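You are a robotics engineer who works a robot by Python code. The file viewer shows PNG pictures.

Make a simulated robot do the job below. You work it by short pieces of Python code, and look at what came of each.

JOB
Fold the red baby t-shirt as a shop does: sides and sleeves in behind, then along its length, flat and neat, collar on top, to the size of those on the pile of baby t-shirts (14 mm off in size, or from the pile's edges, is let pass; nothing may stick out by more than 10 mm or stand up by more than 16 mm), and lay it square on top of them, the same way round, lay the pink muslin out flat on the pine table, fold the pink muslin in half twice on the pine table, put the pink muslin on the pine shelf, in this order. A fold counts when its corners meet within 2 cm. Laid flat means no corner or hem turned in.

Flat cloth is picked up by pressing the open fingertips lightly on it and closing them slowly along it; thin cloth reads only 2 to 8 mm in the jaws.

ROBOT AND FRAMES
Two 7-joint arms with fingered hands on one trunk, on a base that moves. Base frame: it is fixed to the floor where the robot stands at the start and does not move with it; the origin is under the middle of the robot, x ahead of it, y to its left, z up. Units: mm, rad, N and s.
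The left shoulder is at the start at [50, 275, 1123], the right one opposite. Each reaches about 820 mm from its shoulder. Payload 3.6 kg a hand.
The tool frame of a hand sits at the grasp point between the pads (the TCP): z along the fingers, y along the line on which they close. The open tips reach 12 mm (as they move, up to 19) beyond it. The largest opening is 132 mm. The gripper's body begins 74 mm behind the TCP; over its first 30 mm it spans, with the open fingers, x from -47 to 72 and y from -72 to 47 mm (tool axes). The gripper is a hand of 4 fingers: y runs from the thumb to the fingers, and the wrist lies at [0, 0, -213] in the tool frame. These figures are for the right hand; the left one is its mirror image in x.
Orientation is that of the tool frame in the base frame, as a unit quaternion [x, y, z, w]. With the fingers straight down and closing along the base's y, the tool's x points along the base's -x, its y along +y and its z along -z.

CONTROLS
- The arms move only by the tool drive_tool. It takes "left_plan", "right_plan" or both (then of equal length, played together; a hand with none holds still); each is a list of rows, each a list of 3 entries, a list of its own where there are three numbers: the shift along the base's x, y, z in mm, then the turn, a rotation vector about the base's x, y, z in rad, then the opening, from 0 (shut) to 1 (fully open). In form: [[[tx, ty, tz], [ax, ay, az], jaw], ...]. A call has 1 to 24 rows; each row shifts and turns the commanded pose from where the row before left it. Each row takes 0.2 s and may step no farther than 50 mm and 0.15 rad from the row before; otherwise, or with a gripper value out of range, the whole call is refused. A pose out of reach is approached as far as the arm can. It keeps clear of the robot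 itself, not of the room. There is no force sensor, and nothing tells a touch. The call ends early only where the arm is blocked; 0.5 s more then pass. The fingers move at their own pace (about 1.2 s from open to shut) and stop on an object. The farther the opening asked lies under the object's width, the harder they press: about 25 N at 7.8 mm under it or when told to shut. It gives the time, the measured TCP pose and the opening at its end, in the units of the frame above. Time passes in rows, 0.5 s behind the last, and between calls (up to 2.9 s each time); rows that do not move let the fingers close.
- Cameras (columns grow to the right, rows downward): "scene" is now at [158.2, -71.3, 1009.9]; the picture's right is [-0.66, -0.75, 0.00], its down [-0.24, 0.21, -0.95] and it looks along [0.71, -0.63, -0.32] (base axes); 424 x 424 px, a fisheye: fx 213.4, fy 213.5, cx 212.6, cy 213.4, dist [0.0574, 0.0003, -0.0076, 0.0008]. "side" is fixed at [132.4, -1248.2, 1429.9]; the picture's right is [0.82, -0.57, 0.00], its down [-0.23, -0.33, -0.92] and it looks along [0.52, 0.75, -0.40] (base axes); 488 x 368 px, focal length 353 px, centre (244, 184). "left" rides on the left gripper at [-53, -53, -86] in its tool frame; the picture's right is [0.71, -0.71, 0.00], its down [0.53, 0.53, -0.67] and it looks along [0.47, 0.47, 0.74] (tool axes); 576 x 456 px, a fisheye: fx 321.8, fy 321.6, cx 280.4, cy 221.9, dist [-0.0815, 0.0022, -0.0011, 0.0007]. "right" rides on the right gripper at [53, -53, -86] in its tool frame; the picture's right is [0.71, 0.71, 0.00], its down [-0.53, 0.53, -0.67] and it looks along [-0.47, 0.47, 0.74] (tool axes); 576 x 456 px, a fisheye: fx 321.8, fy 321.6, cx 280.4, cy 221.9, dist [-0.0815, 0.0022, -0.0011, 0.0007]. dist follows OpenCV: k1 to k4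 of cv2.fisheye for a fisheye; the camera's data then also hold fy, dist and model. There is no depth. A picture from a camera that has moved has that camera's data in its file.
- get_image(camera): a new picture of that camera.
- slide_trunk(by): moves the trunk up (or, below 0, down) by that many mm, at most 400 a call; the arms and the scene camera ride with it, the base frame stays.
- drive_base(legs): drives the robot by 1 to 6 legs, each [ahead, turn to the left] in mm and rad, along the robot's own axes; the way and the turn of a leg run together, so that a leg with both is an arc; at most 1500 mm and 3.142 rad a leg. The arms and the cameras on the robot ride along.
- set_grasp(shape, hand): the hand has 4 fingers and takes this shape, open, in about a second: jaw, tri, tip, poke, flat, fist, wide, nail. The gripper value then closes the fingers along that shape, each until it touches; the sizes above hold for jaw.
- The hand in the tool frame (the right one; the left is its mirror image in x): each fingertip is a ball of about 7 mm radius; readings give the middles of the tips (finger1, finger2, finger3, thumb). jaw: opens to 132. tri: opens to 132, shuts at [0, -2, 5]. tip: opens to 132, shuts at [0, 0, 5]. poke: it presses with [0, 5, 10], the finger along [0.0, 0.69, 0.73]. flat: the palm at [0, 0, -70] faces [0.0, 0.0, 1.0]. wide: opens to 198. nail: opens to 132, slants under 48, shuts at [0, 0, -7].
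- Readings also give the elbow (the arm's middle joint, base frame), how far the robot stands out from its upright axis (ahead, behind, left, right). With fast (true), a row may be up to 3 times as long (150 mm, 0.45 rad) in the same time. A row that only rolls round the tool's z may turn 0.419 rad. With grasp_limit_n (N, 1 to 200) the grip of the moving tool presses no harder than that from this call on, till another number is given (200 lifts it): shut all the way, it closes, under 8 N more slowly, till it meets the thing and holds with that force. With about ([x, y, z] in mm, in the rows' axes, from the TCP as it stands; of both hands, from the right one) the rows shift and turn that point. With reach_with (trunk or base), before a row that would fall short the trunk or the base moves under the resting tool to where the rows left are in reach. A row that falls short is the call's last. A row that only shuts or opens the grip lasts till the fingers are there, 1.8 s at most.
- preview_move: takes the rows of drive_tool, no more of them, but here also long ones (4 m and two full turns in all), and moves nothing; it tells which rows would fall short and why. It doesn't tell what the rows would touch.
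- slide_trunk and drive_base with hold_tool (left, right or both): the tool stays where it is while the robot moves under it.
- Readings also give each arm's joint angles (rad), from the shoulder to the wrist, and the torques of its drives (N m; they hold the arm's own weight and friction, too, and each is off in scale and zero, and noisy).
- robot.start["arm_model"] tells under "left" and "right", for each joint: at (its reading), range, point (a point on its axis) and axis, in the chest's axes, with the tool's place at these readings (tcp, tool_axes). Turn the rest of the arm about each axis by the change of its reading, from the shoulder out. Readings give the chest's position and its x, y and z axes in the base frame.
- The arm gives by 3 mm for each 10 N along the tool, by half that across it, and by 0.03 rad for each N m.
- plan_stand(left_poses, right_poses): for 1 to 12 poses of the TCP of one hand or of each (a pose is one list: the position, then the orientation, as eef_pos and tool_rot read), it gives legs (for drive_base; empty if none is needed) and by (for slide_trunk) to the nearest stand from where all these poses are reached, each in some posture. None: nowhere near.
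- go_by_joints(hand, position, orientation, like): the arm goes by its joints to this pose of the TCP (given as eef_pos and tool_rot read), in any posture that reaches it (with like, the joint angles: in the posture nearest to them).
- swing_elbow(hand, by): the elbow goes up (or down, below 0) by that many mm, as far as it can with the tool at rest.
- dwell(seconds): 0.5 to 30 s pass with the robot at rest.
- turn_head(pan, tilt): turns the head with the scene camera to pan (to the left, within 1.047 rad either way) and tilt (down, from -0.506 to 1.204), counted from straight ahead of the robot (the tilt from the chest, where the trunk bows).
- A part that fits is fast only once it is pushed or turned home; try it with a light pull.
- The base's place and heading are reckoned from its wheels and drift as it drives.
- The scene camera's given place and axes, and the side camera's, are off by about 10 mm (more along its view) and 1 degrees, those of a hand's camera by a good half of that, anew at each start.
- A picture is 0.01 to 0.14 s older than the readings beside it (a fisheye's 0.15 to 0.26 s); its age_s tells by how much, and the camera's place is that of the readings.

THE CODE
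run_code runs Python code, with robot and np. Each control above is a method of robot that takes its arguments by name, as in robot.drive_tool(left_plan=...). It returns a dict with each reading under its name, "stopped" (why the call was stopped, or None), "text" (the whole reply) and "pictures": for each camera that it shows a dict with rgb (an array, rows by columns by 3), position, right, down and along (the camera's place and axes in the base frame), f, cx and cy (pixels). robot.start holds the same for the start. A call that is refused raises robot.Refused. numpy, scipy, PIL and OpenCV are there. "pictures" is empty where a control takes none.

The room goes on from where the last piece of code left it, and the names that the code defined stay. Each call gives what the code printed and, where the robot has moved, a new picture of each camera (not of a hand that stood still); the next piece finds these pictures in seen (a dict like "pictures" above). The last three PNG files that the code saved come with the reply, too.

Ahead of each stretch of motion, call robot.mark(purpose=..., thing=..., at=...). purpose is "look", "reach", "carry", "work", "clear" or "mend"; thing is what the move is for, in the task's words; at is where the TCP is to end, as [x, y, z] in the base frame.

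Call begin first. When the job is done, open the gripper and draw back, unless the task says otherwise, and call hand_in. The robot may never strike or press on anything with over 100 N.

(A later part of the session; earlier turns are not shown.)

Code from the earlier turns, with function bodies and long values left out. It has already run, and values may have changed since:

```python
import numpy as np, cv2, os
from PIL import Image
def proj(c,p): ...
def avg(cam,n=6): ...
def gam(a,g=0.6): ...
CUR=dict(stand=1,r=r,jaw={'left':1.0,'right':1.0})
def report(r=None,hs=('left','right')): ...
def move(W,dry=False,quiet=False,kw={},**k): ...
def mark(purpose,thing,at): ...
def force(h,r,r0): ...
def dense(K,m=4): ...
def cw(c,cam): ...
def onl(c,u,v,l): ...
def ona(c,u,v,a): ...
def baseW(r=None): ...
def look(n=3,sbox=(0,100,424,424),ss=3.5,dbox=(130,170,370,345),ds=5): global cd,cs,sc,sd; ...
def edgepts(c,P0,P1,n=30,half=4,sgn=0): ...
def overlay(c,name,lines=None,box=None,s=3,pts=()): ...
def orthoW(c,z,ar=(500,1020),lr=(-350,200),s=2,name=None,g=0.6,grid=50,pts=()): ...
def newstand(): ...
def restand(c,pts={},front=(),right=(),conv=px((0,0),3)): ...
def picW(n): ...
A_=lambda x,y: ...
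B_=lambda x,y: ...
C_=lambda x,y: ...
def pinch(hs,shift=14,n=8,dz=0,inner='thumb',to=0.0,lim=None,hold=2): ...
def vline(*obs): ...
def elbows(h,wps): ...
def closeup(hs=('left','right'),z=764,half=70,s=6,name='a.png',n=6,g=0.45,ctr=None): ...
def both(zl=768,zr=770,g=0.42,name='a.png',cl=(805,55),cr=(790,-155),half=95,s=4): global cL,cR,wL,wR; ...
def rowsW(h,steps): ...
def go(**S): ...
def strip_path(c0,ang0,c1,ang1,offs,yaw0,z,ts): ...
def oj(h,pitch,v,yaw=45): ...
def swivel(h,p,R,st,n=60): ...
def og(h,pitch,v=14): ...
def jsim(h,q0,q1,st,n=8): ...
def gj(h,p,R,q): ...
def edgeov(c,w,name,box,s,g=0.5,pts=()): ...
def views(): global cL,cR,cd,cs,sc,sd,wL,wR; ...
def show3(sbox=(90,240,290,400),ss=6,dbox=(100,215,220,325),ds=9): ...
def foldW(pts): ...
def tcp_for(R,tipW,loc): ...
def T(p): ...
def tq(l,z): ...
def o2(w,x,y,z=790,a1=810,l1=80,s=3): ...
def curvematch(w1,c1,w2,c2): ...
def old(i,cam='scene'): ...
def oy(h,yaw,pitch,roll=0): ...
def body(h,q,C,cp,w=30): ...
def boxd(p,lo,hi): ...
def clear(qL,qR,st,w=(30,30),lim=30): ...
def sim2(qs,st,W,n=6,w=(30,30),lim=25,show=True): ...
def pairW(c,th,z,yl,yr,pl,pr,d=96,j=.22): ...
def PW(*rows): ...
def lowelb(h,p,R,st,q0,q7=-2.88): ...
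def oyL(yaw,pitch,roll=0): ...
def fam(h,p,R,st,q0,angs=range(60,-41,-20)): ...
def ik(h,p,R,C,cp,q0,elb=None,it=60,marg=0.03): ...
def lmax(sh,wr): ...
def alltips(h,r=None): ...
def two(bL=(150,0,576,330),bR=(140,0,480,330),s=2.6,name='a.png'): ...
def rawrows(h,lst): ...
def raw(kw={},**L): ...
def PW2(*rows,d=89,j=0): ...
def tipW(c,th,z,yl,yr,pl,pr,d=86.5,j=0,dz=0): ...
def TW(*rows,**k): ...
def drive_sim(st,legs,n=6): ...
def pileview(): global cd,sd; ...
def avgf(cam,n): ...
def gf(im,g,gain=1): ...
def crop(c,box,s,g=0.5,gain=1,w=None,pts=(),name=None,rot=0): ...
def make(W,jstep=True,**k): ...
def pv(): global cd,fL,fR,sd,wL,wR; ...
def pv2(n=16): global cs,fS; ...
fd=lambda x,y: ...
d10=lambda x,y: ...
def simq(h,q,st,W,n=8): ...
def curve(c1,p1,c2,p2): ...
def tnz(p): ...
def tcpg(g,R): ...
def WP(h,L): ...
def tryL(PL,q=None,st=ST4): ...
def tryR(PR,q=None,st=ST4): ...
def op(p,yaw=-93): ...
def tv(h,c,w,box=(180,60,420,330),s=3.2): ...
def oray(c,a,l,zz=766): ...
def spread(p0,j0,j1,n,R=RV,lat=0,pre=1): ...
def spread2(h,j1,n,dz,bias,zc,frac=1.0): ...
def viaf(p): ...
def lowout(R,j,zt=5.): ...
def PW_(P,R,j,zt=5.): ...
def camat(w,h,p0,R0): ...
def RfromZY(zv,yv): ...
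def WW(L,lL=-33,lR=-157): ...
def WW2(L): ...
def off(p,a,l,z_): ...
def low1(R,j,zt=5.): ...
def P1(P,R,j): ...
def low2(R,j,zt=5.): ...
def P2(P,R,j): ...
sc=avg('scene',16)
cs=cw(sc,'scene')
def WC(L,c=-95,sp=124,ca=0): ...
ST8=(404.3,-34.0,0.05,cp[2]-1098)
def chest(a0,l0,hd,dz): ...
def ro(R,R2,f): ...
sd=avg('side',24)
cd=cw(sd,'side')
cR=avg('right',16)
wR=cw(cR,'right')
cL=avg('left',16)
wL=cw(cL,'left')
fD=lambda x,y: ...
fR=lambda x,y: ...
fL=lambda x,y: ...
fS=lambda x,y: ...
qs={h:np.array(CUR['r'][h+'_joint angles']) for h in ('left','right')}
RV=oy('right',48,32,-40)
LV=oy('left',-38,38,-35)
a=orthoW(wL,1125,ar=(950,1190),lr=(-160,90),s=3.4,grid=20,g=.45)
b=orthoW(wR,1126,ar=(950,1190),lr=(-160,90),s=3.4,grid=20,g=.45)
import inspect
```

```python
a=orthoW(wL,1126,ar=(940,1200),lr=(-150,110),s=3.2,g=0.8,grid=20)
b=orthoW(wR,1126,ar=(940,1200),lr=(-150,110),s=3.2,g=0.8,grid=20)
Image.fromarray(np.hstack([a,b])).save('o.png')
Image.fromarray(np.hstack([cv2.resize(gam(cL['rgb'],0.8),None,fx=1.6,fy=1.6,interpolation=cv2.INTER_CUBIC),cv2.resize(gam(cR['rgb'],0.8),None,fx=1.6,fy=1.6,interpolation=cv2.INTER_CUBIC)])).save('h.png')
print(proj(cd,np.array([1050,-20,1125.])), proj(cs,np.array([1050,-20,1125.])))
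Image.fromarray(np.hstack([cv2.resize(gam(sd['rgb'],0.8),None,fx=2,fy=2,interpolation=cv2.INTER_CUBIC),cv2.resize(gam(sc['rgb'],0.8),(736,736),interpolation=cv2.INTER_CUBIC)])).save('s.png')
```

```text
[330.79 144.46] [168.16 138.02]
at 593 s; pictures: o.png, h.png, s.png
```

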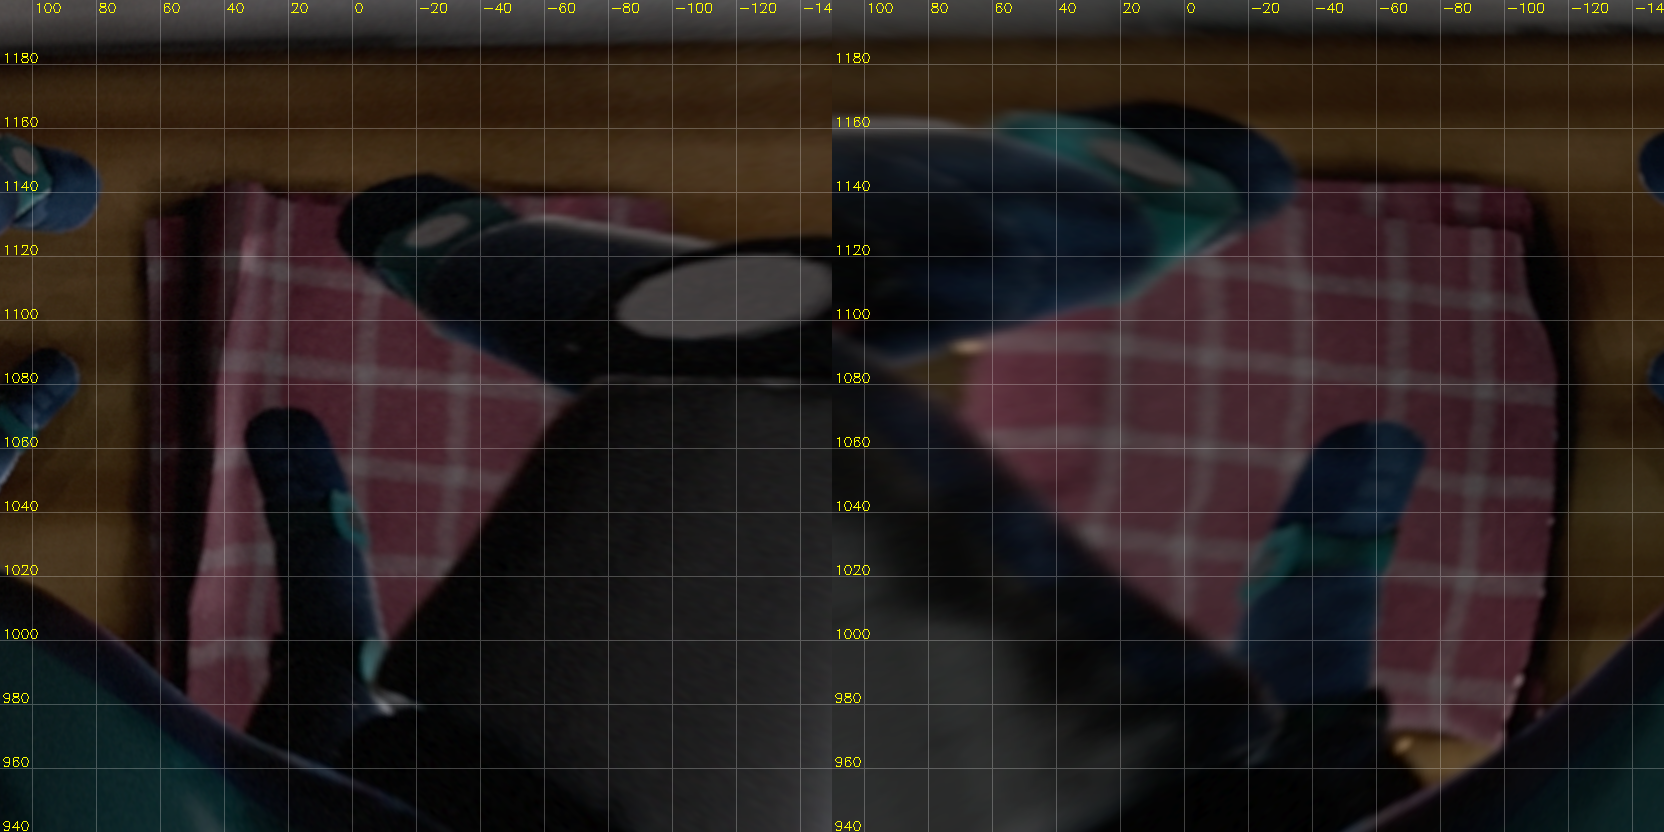

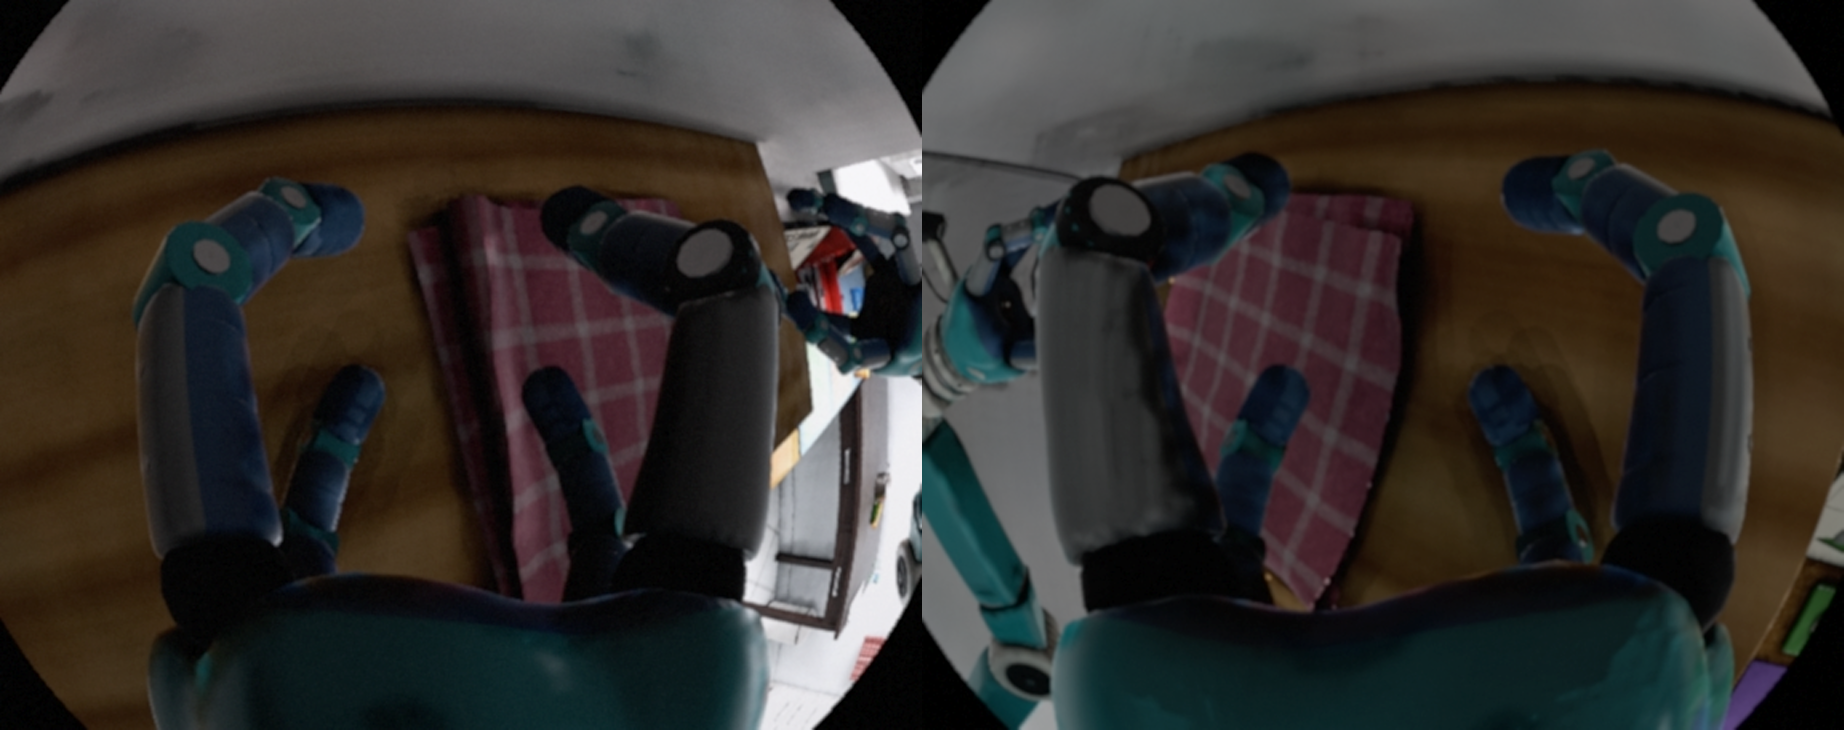

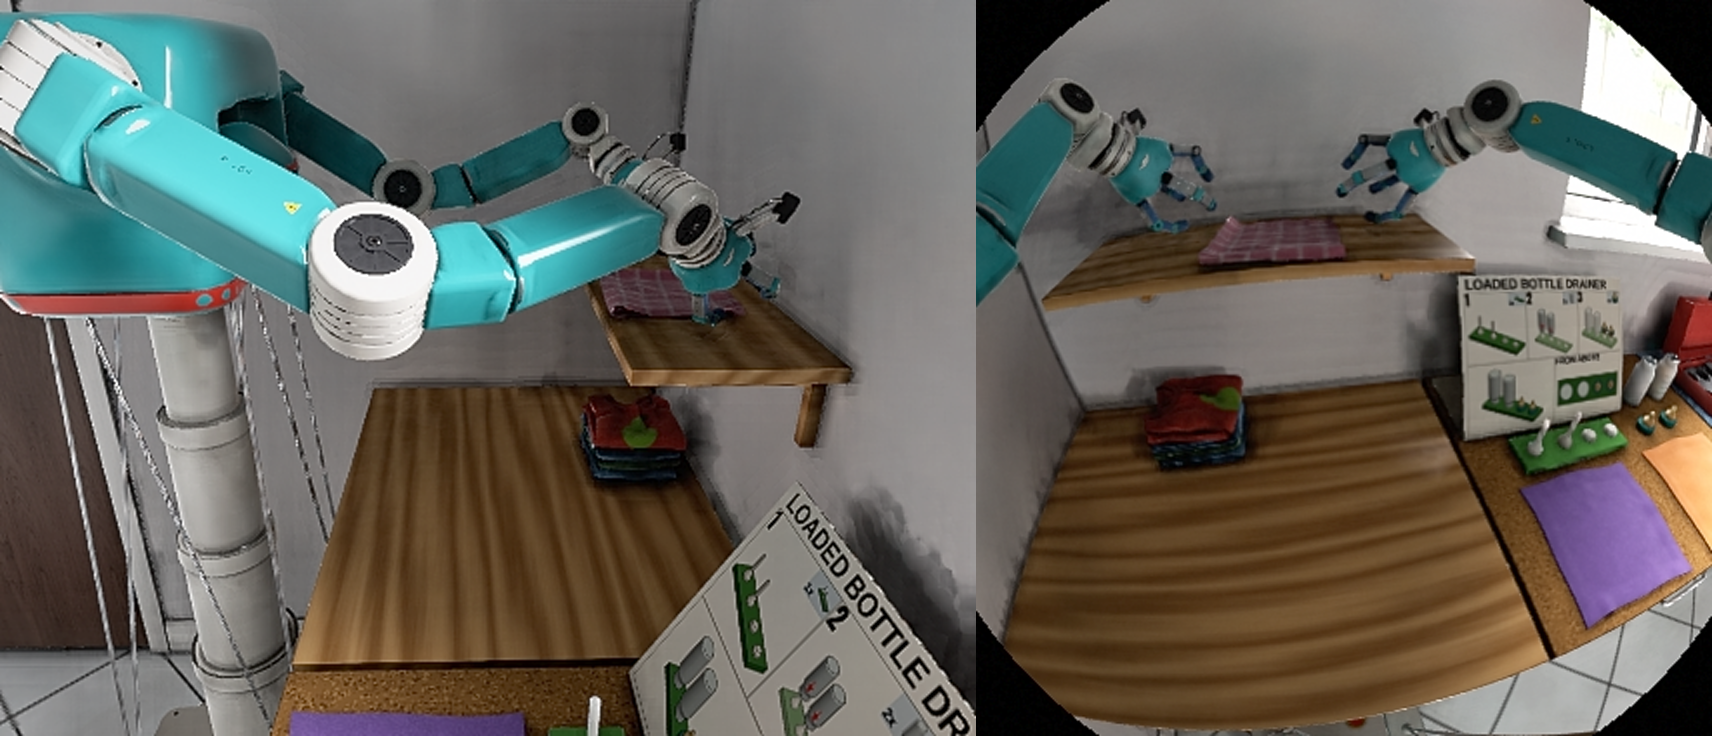

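```python
import types
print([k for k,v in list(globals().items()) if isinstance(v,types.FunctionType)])
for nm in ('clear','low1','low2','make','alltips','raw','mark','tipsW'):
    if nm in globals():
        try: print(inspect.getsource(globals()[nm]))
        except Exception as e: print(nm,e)
print(alltips('left'),alltips('right'))
print(wL['position'],wR['position'],cs['position'])
```

```text
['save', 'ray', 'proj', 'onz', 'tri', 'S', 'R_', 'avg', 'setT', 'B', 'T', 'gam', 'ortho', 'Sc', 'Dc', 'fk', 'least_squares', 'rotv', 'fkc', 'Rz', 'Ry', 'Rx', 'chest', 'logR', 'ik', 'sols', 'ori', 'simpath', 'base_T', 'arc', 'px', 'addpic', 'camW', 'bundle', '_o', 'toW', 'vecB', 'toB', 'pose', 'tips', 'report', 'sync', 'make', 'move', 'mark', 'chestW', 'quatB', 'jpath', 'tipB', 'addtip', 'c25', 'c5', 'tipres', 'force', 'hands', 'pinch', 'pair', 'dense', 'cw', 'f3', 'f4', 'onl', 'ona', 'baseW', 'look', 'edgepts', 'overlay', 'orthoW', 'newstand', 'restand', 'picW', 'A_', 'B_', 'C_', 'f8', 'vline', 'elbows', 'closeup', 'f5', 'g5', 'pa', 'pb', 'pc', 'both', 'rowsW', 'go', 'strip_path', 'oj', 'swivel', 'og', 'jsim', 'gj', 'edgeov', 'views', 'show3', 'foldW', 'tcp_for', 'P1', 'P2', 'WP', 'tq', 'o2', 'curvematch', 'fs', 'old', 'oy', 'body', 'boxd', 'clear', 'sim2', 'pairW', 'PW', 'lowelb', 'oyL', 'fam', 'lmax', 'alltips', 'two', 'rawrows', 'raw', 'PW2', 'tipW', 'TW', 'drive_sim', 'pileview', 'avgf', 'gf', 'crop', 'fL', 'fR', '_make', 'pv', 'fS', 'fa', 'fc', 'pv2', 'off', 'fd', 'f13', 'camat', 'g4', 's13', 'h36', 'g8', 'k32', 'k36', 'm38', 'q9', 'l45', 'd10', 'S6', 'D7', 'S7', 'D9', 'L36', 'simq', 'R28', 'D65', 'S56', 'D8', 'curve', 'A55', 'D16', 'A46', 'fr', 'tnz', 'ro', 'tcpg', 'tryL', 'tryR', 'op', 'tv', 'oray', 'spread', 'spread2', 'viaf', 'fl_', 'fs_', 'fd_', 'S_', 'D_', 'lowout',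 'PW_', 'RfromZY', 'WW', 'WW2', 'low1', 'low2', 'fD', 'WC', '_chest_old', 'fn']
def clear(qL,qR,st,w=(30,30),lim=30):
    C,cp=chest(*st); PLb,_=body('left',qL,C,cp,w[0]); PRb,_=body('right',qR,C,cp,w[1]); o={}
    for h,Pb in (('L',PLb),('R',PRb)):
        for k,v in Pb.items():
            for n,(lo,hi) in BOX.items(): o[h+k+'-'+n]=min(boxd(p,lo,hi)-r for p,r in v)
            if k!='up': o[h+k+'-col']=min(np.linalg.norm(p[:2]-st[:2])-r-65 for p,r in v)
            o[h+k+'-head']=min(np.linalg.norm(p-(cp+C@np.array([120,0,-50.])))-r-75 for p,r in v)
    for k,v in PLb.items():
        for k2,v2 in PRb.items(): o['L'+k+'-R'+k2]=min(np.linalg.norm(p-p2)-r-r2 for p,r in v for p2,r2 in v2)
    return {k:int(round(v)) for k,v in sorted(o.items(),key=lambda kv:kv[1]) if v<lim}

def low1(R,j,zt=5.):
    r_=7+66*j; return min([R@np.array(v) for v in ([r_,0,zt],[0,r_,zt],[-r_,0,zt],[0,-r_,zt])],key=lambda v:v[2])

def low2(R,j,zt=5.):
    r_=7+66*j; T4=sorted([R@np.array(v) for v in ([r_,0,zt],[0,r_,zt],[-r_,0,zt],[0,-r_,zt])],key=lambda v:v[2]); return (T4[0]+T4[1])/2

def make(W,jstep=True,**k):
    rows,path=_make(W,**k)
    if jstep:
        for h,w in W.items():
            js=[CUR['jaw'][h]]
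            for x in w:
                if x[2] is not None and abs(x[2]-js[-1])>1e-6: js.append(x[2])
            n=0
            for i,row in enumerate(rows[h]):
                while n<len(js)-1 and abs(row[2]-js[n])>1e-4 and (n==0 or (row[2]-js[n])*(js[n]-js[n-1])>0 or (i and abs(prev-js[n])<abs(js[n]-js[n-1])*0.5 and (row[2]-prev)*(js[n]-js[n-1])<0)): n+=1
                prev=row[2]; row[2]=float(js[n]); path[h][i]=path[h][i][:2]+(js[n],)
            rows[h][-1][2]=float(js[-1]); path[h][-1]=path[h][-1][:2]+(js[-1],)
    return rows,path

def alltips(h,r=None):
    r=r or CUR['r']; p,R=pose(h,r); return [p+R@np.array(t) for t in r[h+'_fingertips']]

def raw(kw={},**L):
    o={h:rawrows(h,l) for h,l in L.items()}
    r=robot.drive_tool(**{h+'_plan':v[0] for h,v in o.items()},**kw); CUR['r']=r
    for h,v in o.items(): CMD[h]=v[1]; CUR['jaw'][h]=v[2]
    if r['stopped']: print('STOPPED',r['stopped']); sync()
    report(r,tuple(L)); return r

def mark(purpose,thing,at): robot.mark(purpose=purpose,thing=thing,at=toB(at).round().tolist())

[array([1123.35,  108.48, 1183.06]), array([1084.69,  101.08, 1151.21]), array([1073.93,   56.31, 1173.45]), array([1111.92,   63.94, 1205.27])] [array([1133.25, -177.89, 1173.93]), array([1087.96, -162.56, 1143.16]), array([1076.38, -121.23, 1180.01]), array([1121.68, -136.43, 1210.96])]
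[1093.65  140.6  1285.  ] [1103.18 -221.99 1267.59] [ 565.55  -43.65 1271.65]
at 593 s; pictures: none, as the robot has not moved
```

```python
a=crop(sc,(95,80,225,160),12,g=0.6,w=cs,pts=alltips('left')+alltips('right'),name='a.png')
b=crop(sd,(295,105,400,180),12,g=0.6,w=cd,pts=alltips('right'),name='b.png')
```

```text
at 593 s; pictures: a.png, b.png
```

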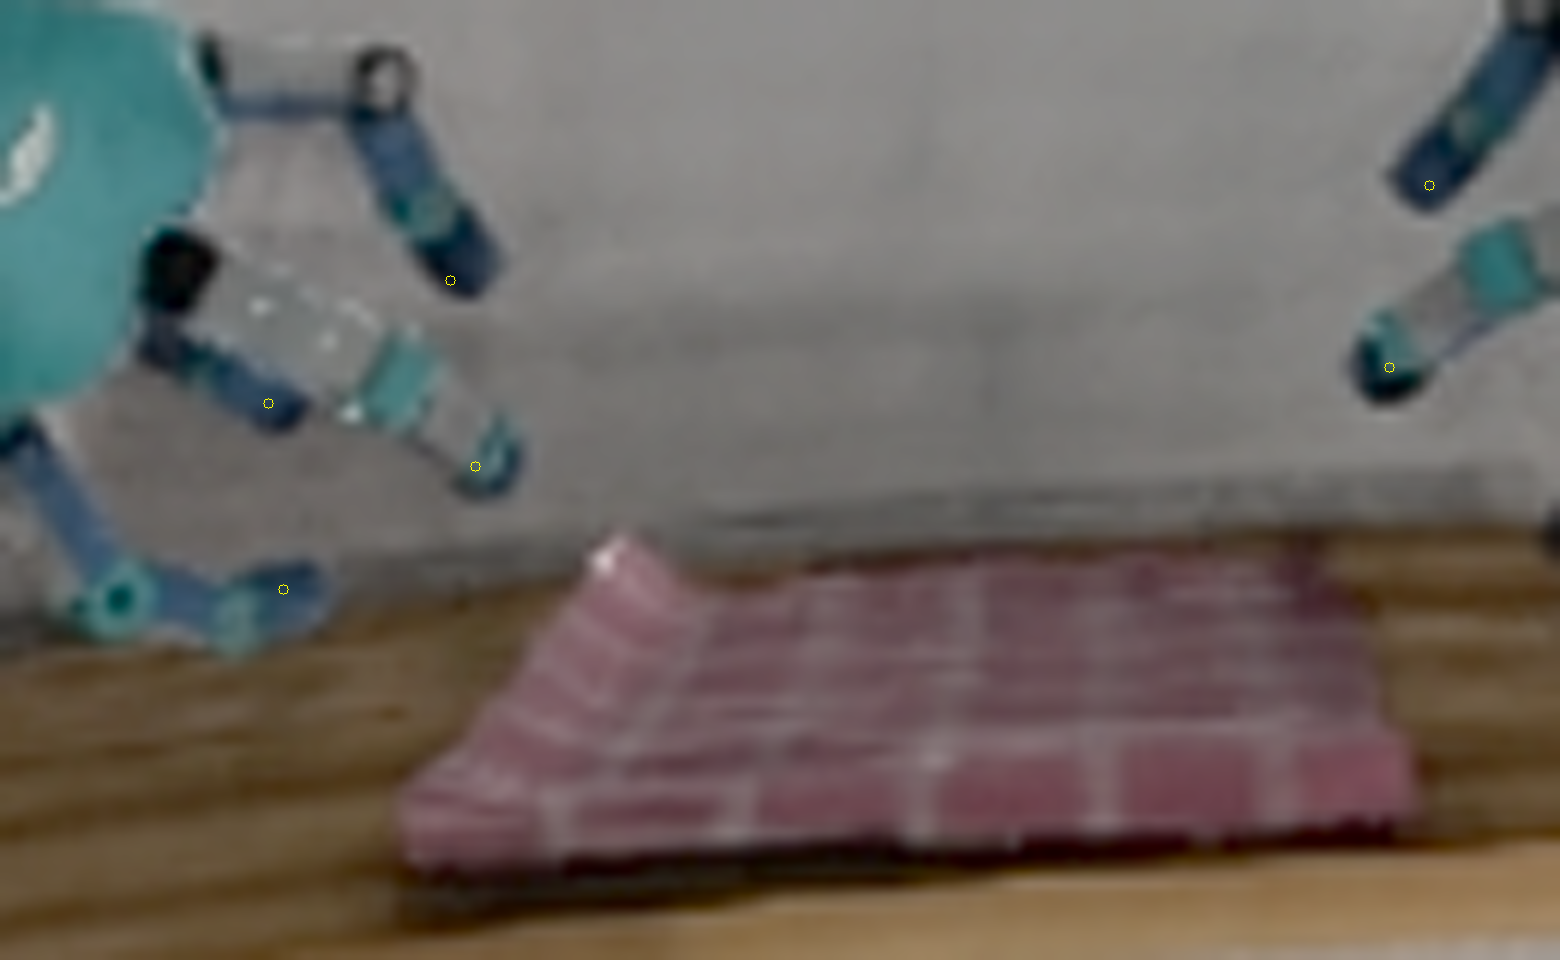

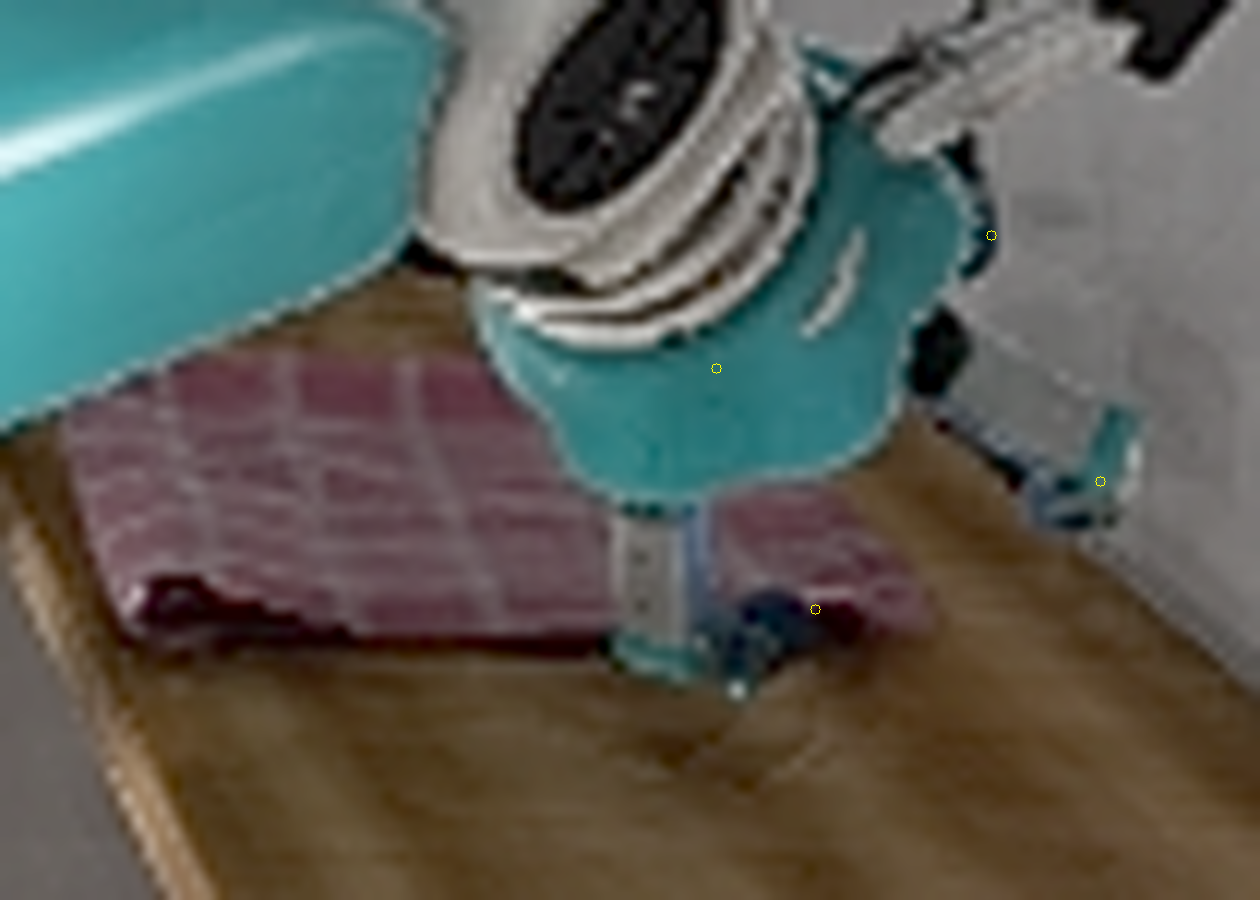

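```python
cR=avg('right',24); cL=avg('left',24); wR=cw(cR,'right'); wL=cw(cL,'left')
a=crop(cR,(225,105,335,260),6.5,g=0.45,name=None)
b=crop(cL,(235,105,345,260),6.5,g=0.45,name=None)
Image.fromarray(np.hstack([b,a])).save('a.png')
a=orthoW(wL,1126,ar=(1060,1160),lr=(-10,80),s=9,g=0.45,grid=10)
b=orthoW(wR,1126,ar=(1060,1160),lr=(-140,-50),s=9,g=0.45,grid=10)
Image.fromarray(np.hstack([a,b])).save('o.png')
```

```text
at 593 s; pictures: a.png, o.png
```

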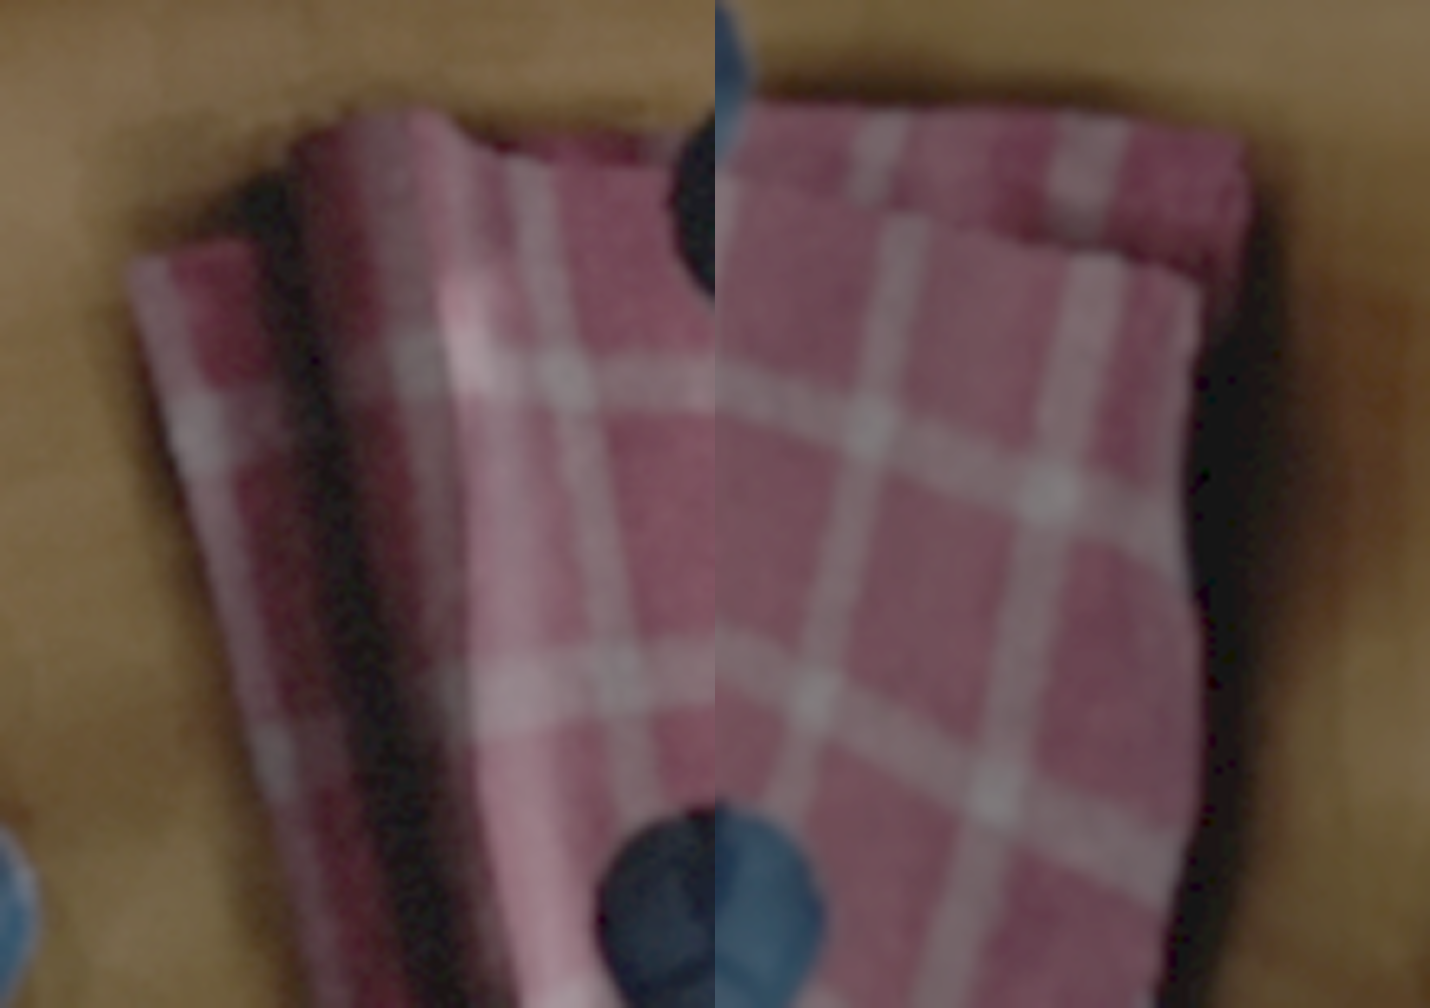

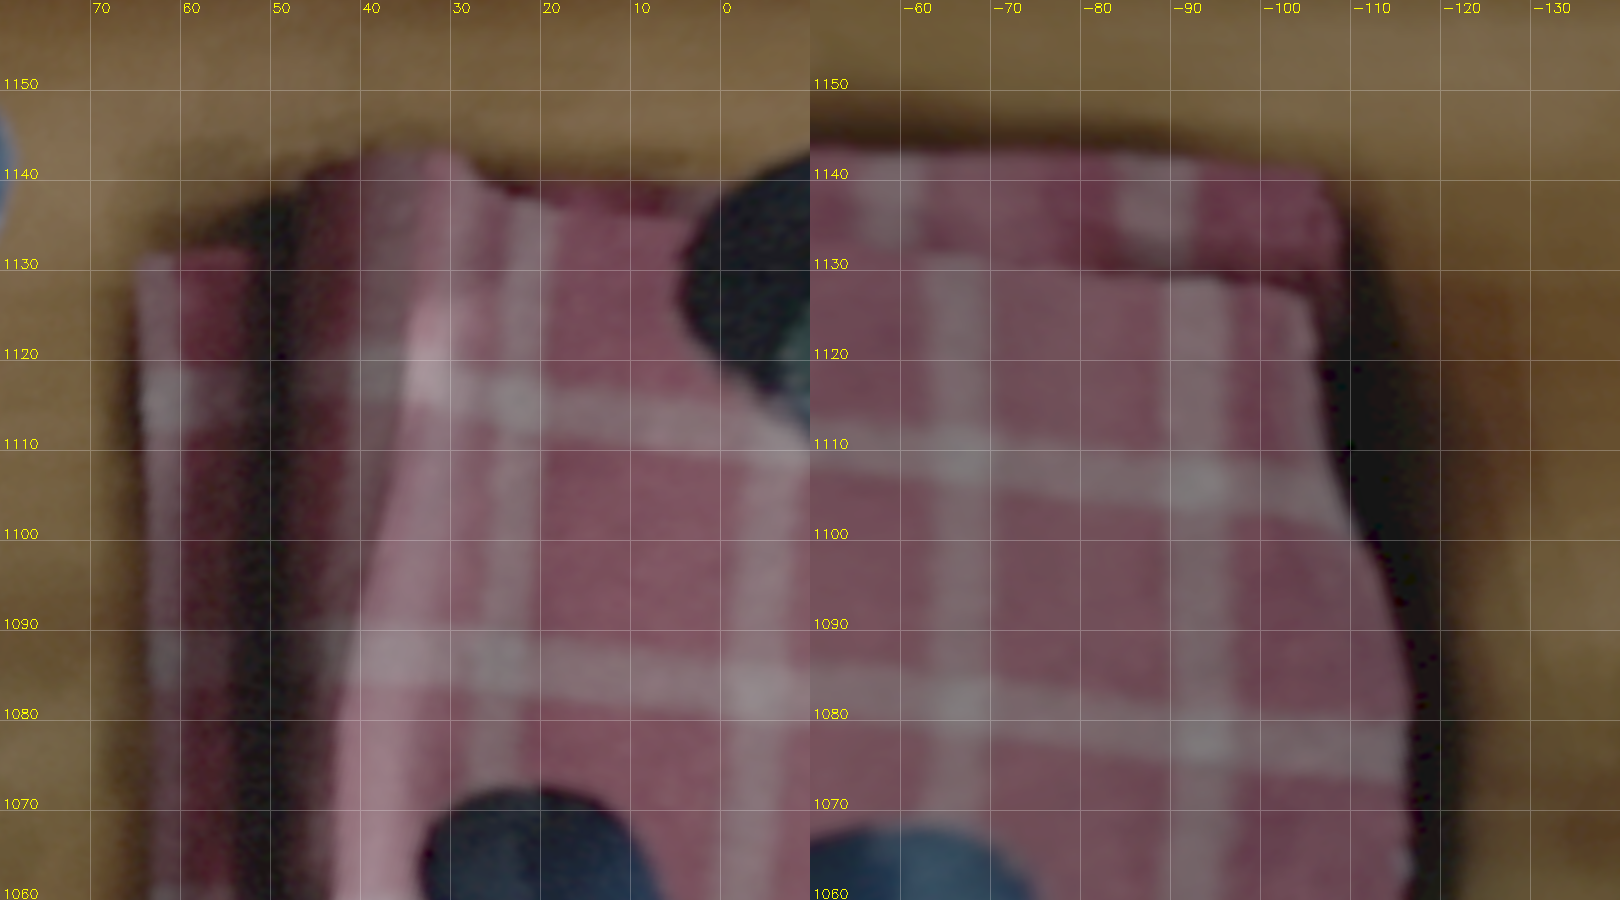

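```python
qs={h:np.array(CUR['r'][h+'_joint angles']) for h in ('left','right')}
for (yw,pt,j) in ((-33,40,0.45),(-35,41,0.45),(-30,42,0.45)):
    R=oy('left',yw,pt,-45)
    W={'left':[P1((1100,75,1162),R,j),P1((1123,36,1157),R,j),P1((1122,46,1146),R,j),P1((1121,57,1134),R,j)]}
    print(yw,pt); sim2(qs,ST8,W,n=4,w=(60,66),lim=25)
```

```text
-33 40
l [1117.   64. 1193.] err 0 elb [ 700.  167. 1252.] wr [ 979.  154. 1331.] [ 1.1  -0.17  0.43  0.97  0.13 -1.19  2.58]
      {'Rfing-shelf': 17}
l [1140.   25. 1188.] err 0 elb [ 718.  162. 1294.] wr [1002.  115. 1326.] [ 1.24 -0.15  0.45  0.65  0.12 -1.    2.62]
      {'Rfing-shelf': 17, 'Lfing-wallB': 18, 'Lcam-wallB': 23}
l [1139.   35. 1177.] err 0 elb [ 715.  166. 1285.] wr [1001.  125. 1315.] [ 1.21 -0.15  0.45  0.67  0.13 -1.    2.59]
      {'Rfing-shelf': 17, 'Lfing-wallB': 18, 'Lfing-shelf': 16, 'Lcam-wallB': 23}
l [1138.   46. 1165.] err 0 elb [ 713.  170. 1277.] wr [1000.  136. 1303.] [ 1.18 -0.14  0.45  0.69  0.15 -1.    2.56]
      {'Lfing-shelf': 4, 'Rfing-shelf': 17, 'Lfing-wallB': 19, 'Lcam-wallB': 24}
-35 41
l [1117.   63. 1193.] err 0 elb [ 705.  170. 1258.] wr [ 984.  157. 1334.] [ 1.12 -0.15  0.44  0.93  0.16 -1.21  2.55]
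      {'Rfing-shelf': 17}
l [1140.   24. 1188.] err 0 elb [ 722.  166. 1304.] wr [1007.  118. 1329.] [ 1.28 -0.13  0.45  0.59  0.15 -1.    2.58]
      {'Rfing-shelf': 17, 'Lfing-wallB': 17, 'Lcam-wallB': 19}
l [1139.   34. 1177.] err 0 elb [ 720.  170. 1295.] wr [1006.  128. 1318.] [ 1.24 -0.12  0.45  0.61  0.16 -1.    2.56]
      {'Rfing-shelf': 17, 'Lfing-wallB': 17, 'Lcam-wallB': 19, 'Lfing-shelf': 16}
l [1138.   45. 1165.] err 0 elb [ 718.  174. 1286.] wr [1005.  139. 1306.] [ 1.21 -0.12  0.46  0.63  0.18 -1.    2.53]
      {'Lfing-shelf': 4, 'Rfing-shelf': 17, 'Lfing-wallB': 18, 'Lcam-wallB': 20}
-30 42
l [1118.   65. 1193.] err 0 elb [ 702.  163. 1257.] wr [ 980.  145. 1336.] [ 1.11 -0.18  0.43  0.95  0.07 -1.2   2.65]
      {'Rfing-shelf': 17}
l [1141.   26. 1188.] err 0 elb [ 720.  159. 1302.] wr [1003.  106. 1331.] [ 1.27 -0.15  0.44  0.61  0.06 -0.99  2.71]
      {'Rfing-shelf': 17, 'Lfing-wallB': 15, 'Lcam-wallB': 21}
l [1140.   36. 1177.] err 0 elb [ 717.  163. 1293.] wr [1002.  116. 1320.] [ 1.24 -0.15  0.44  0.64  0.07 -0.99  2.68]
      {'Lfing-wallB': 15, 'Rfing-shelf': 17, 'Lcam-wallB': 22, 'Lfing-shelf': 16}
l [1139.   47. 1165.] err 0 elb [ 715.  167. 1283.] wr [1001.  127. 1308.] [ 1.21 -0.14  0.44  0.66  0.08 -0.99  2.65]
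      {'Lfing-shelf': 4, 'Lfing-wallB': 16, 'Rfing-shelf': 17, 'Lcam-wallB': 23}
at 593 s; pictures: none, as the robot has not moved
```

```python
RP=oy('left',-33,40,-45); jp=0.45
wp=[P1((1100,75,1162),RP,jp),P1((1120,36,1157),RP,jp)]
mark('reach','pink muslin, raised left corner',wp[-1][0])
r=move({'left':wp},step=30,kw=dict(grasp_limit_n=2))
r0=r
views()
print(alltips('left'))
crop(sc,(115,100,195,155),18,g=0.6,w=cs,pts=alltips('left'),name='a.png')
a=crop(cL,(150,80,420,330),3.6,g=0.45,w=wL,pts=alltips('left'))
b=crop(cR,(100,100,370,350),3.6,g=0.45,w=wR,pts=alltips('left'))
Image.fromarray(np.hstack([a,b])).save('b.png')
```

```text
t 594.3 stopped None
left tcp [1137.3   25.3 1187.9] z [ 0.64 -0.42 -0.64] y [-0.54  0.35 -0.77] w 58.5 elb [ 715.  160. 1295.] q [ 1.25 -0.14  0.45  0.64  0.12 -0.99  2.61]
    tips [[0.0, 35.3, 4.1], [0.4, -35.7, 5.6]] tq [14.94  2.14 -0.91  4.54  0.21  0.36 -0.04]
[array([1160.3 ,   53.51, 1184.92]), array([1120.99,   35.99, 1158.23]), array([1121.32,   -7.62, 1184.93]), array([1159.92,    9.99, 1211.63])]
at 594 s; pictures: scene, left, side, a.png, b.png
```

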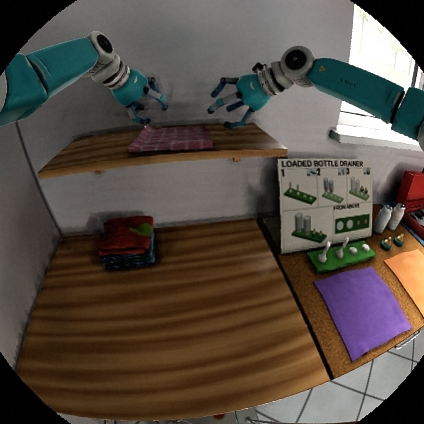

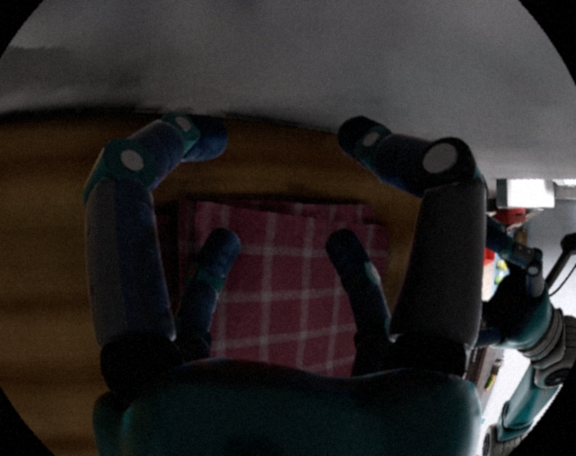

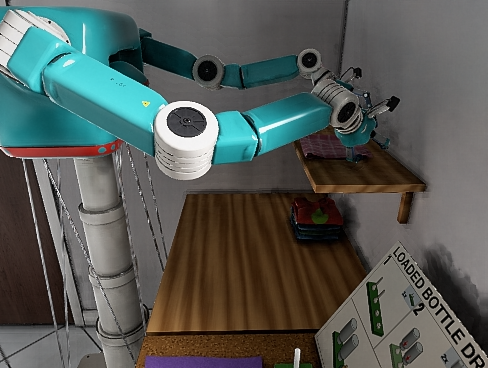

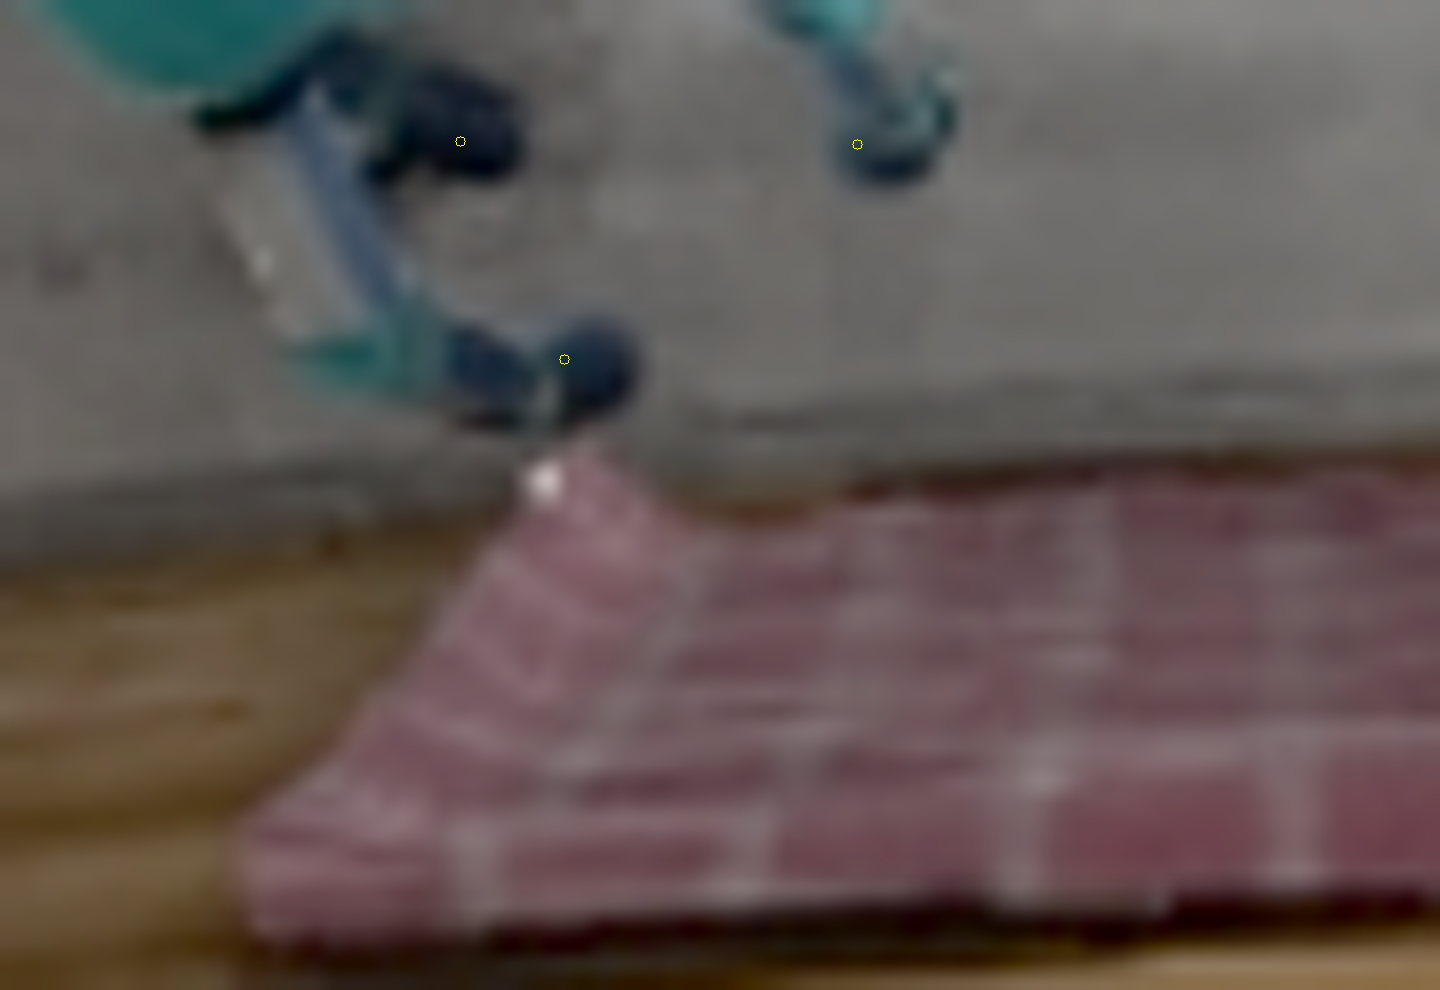

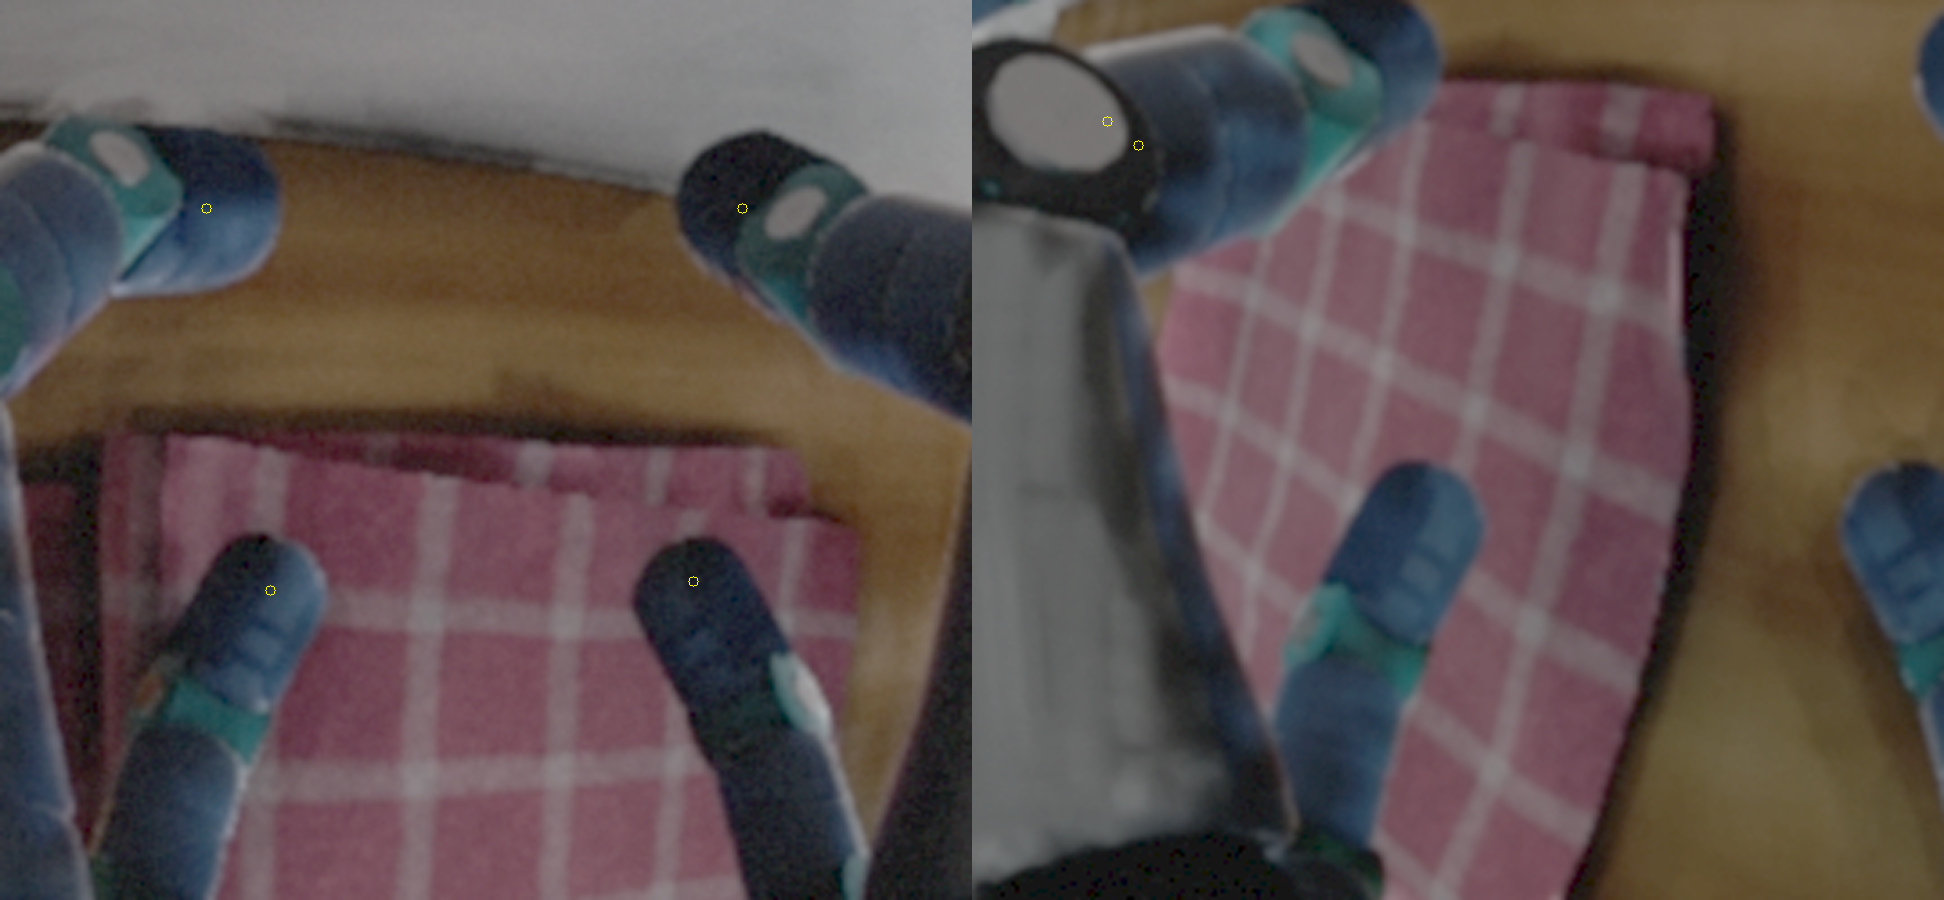

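```python
cL=avg('left',24); wL=cw(cL,'left'); print(wL['position'])
orthoW(wL,1126,ar=(1070,1160),lr=(-135,80),s=8,g=0.45,grid=10,name='o.png')
```

```text
[1134.73   89.05 1286.78]
at 594 s; pictures: o.png
```

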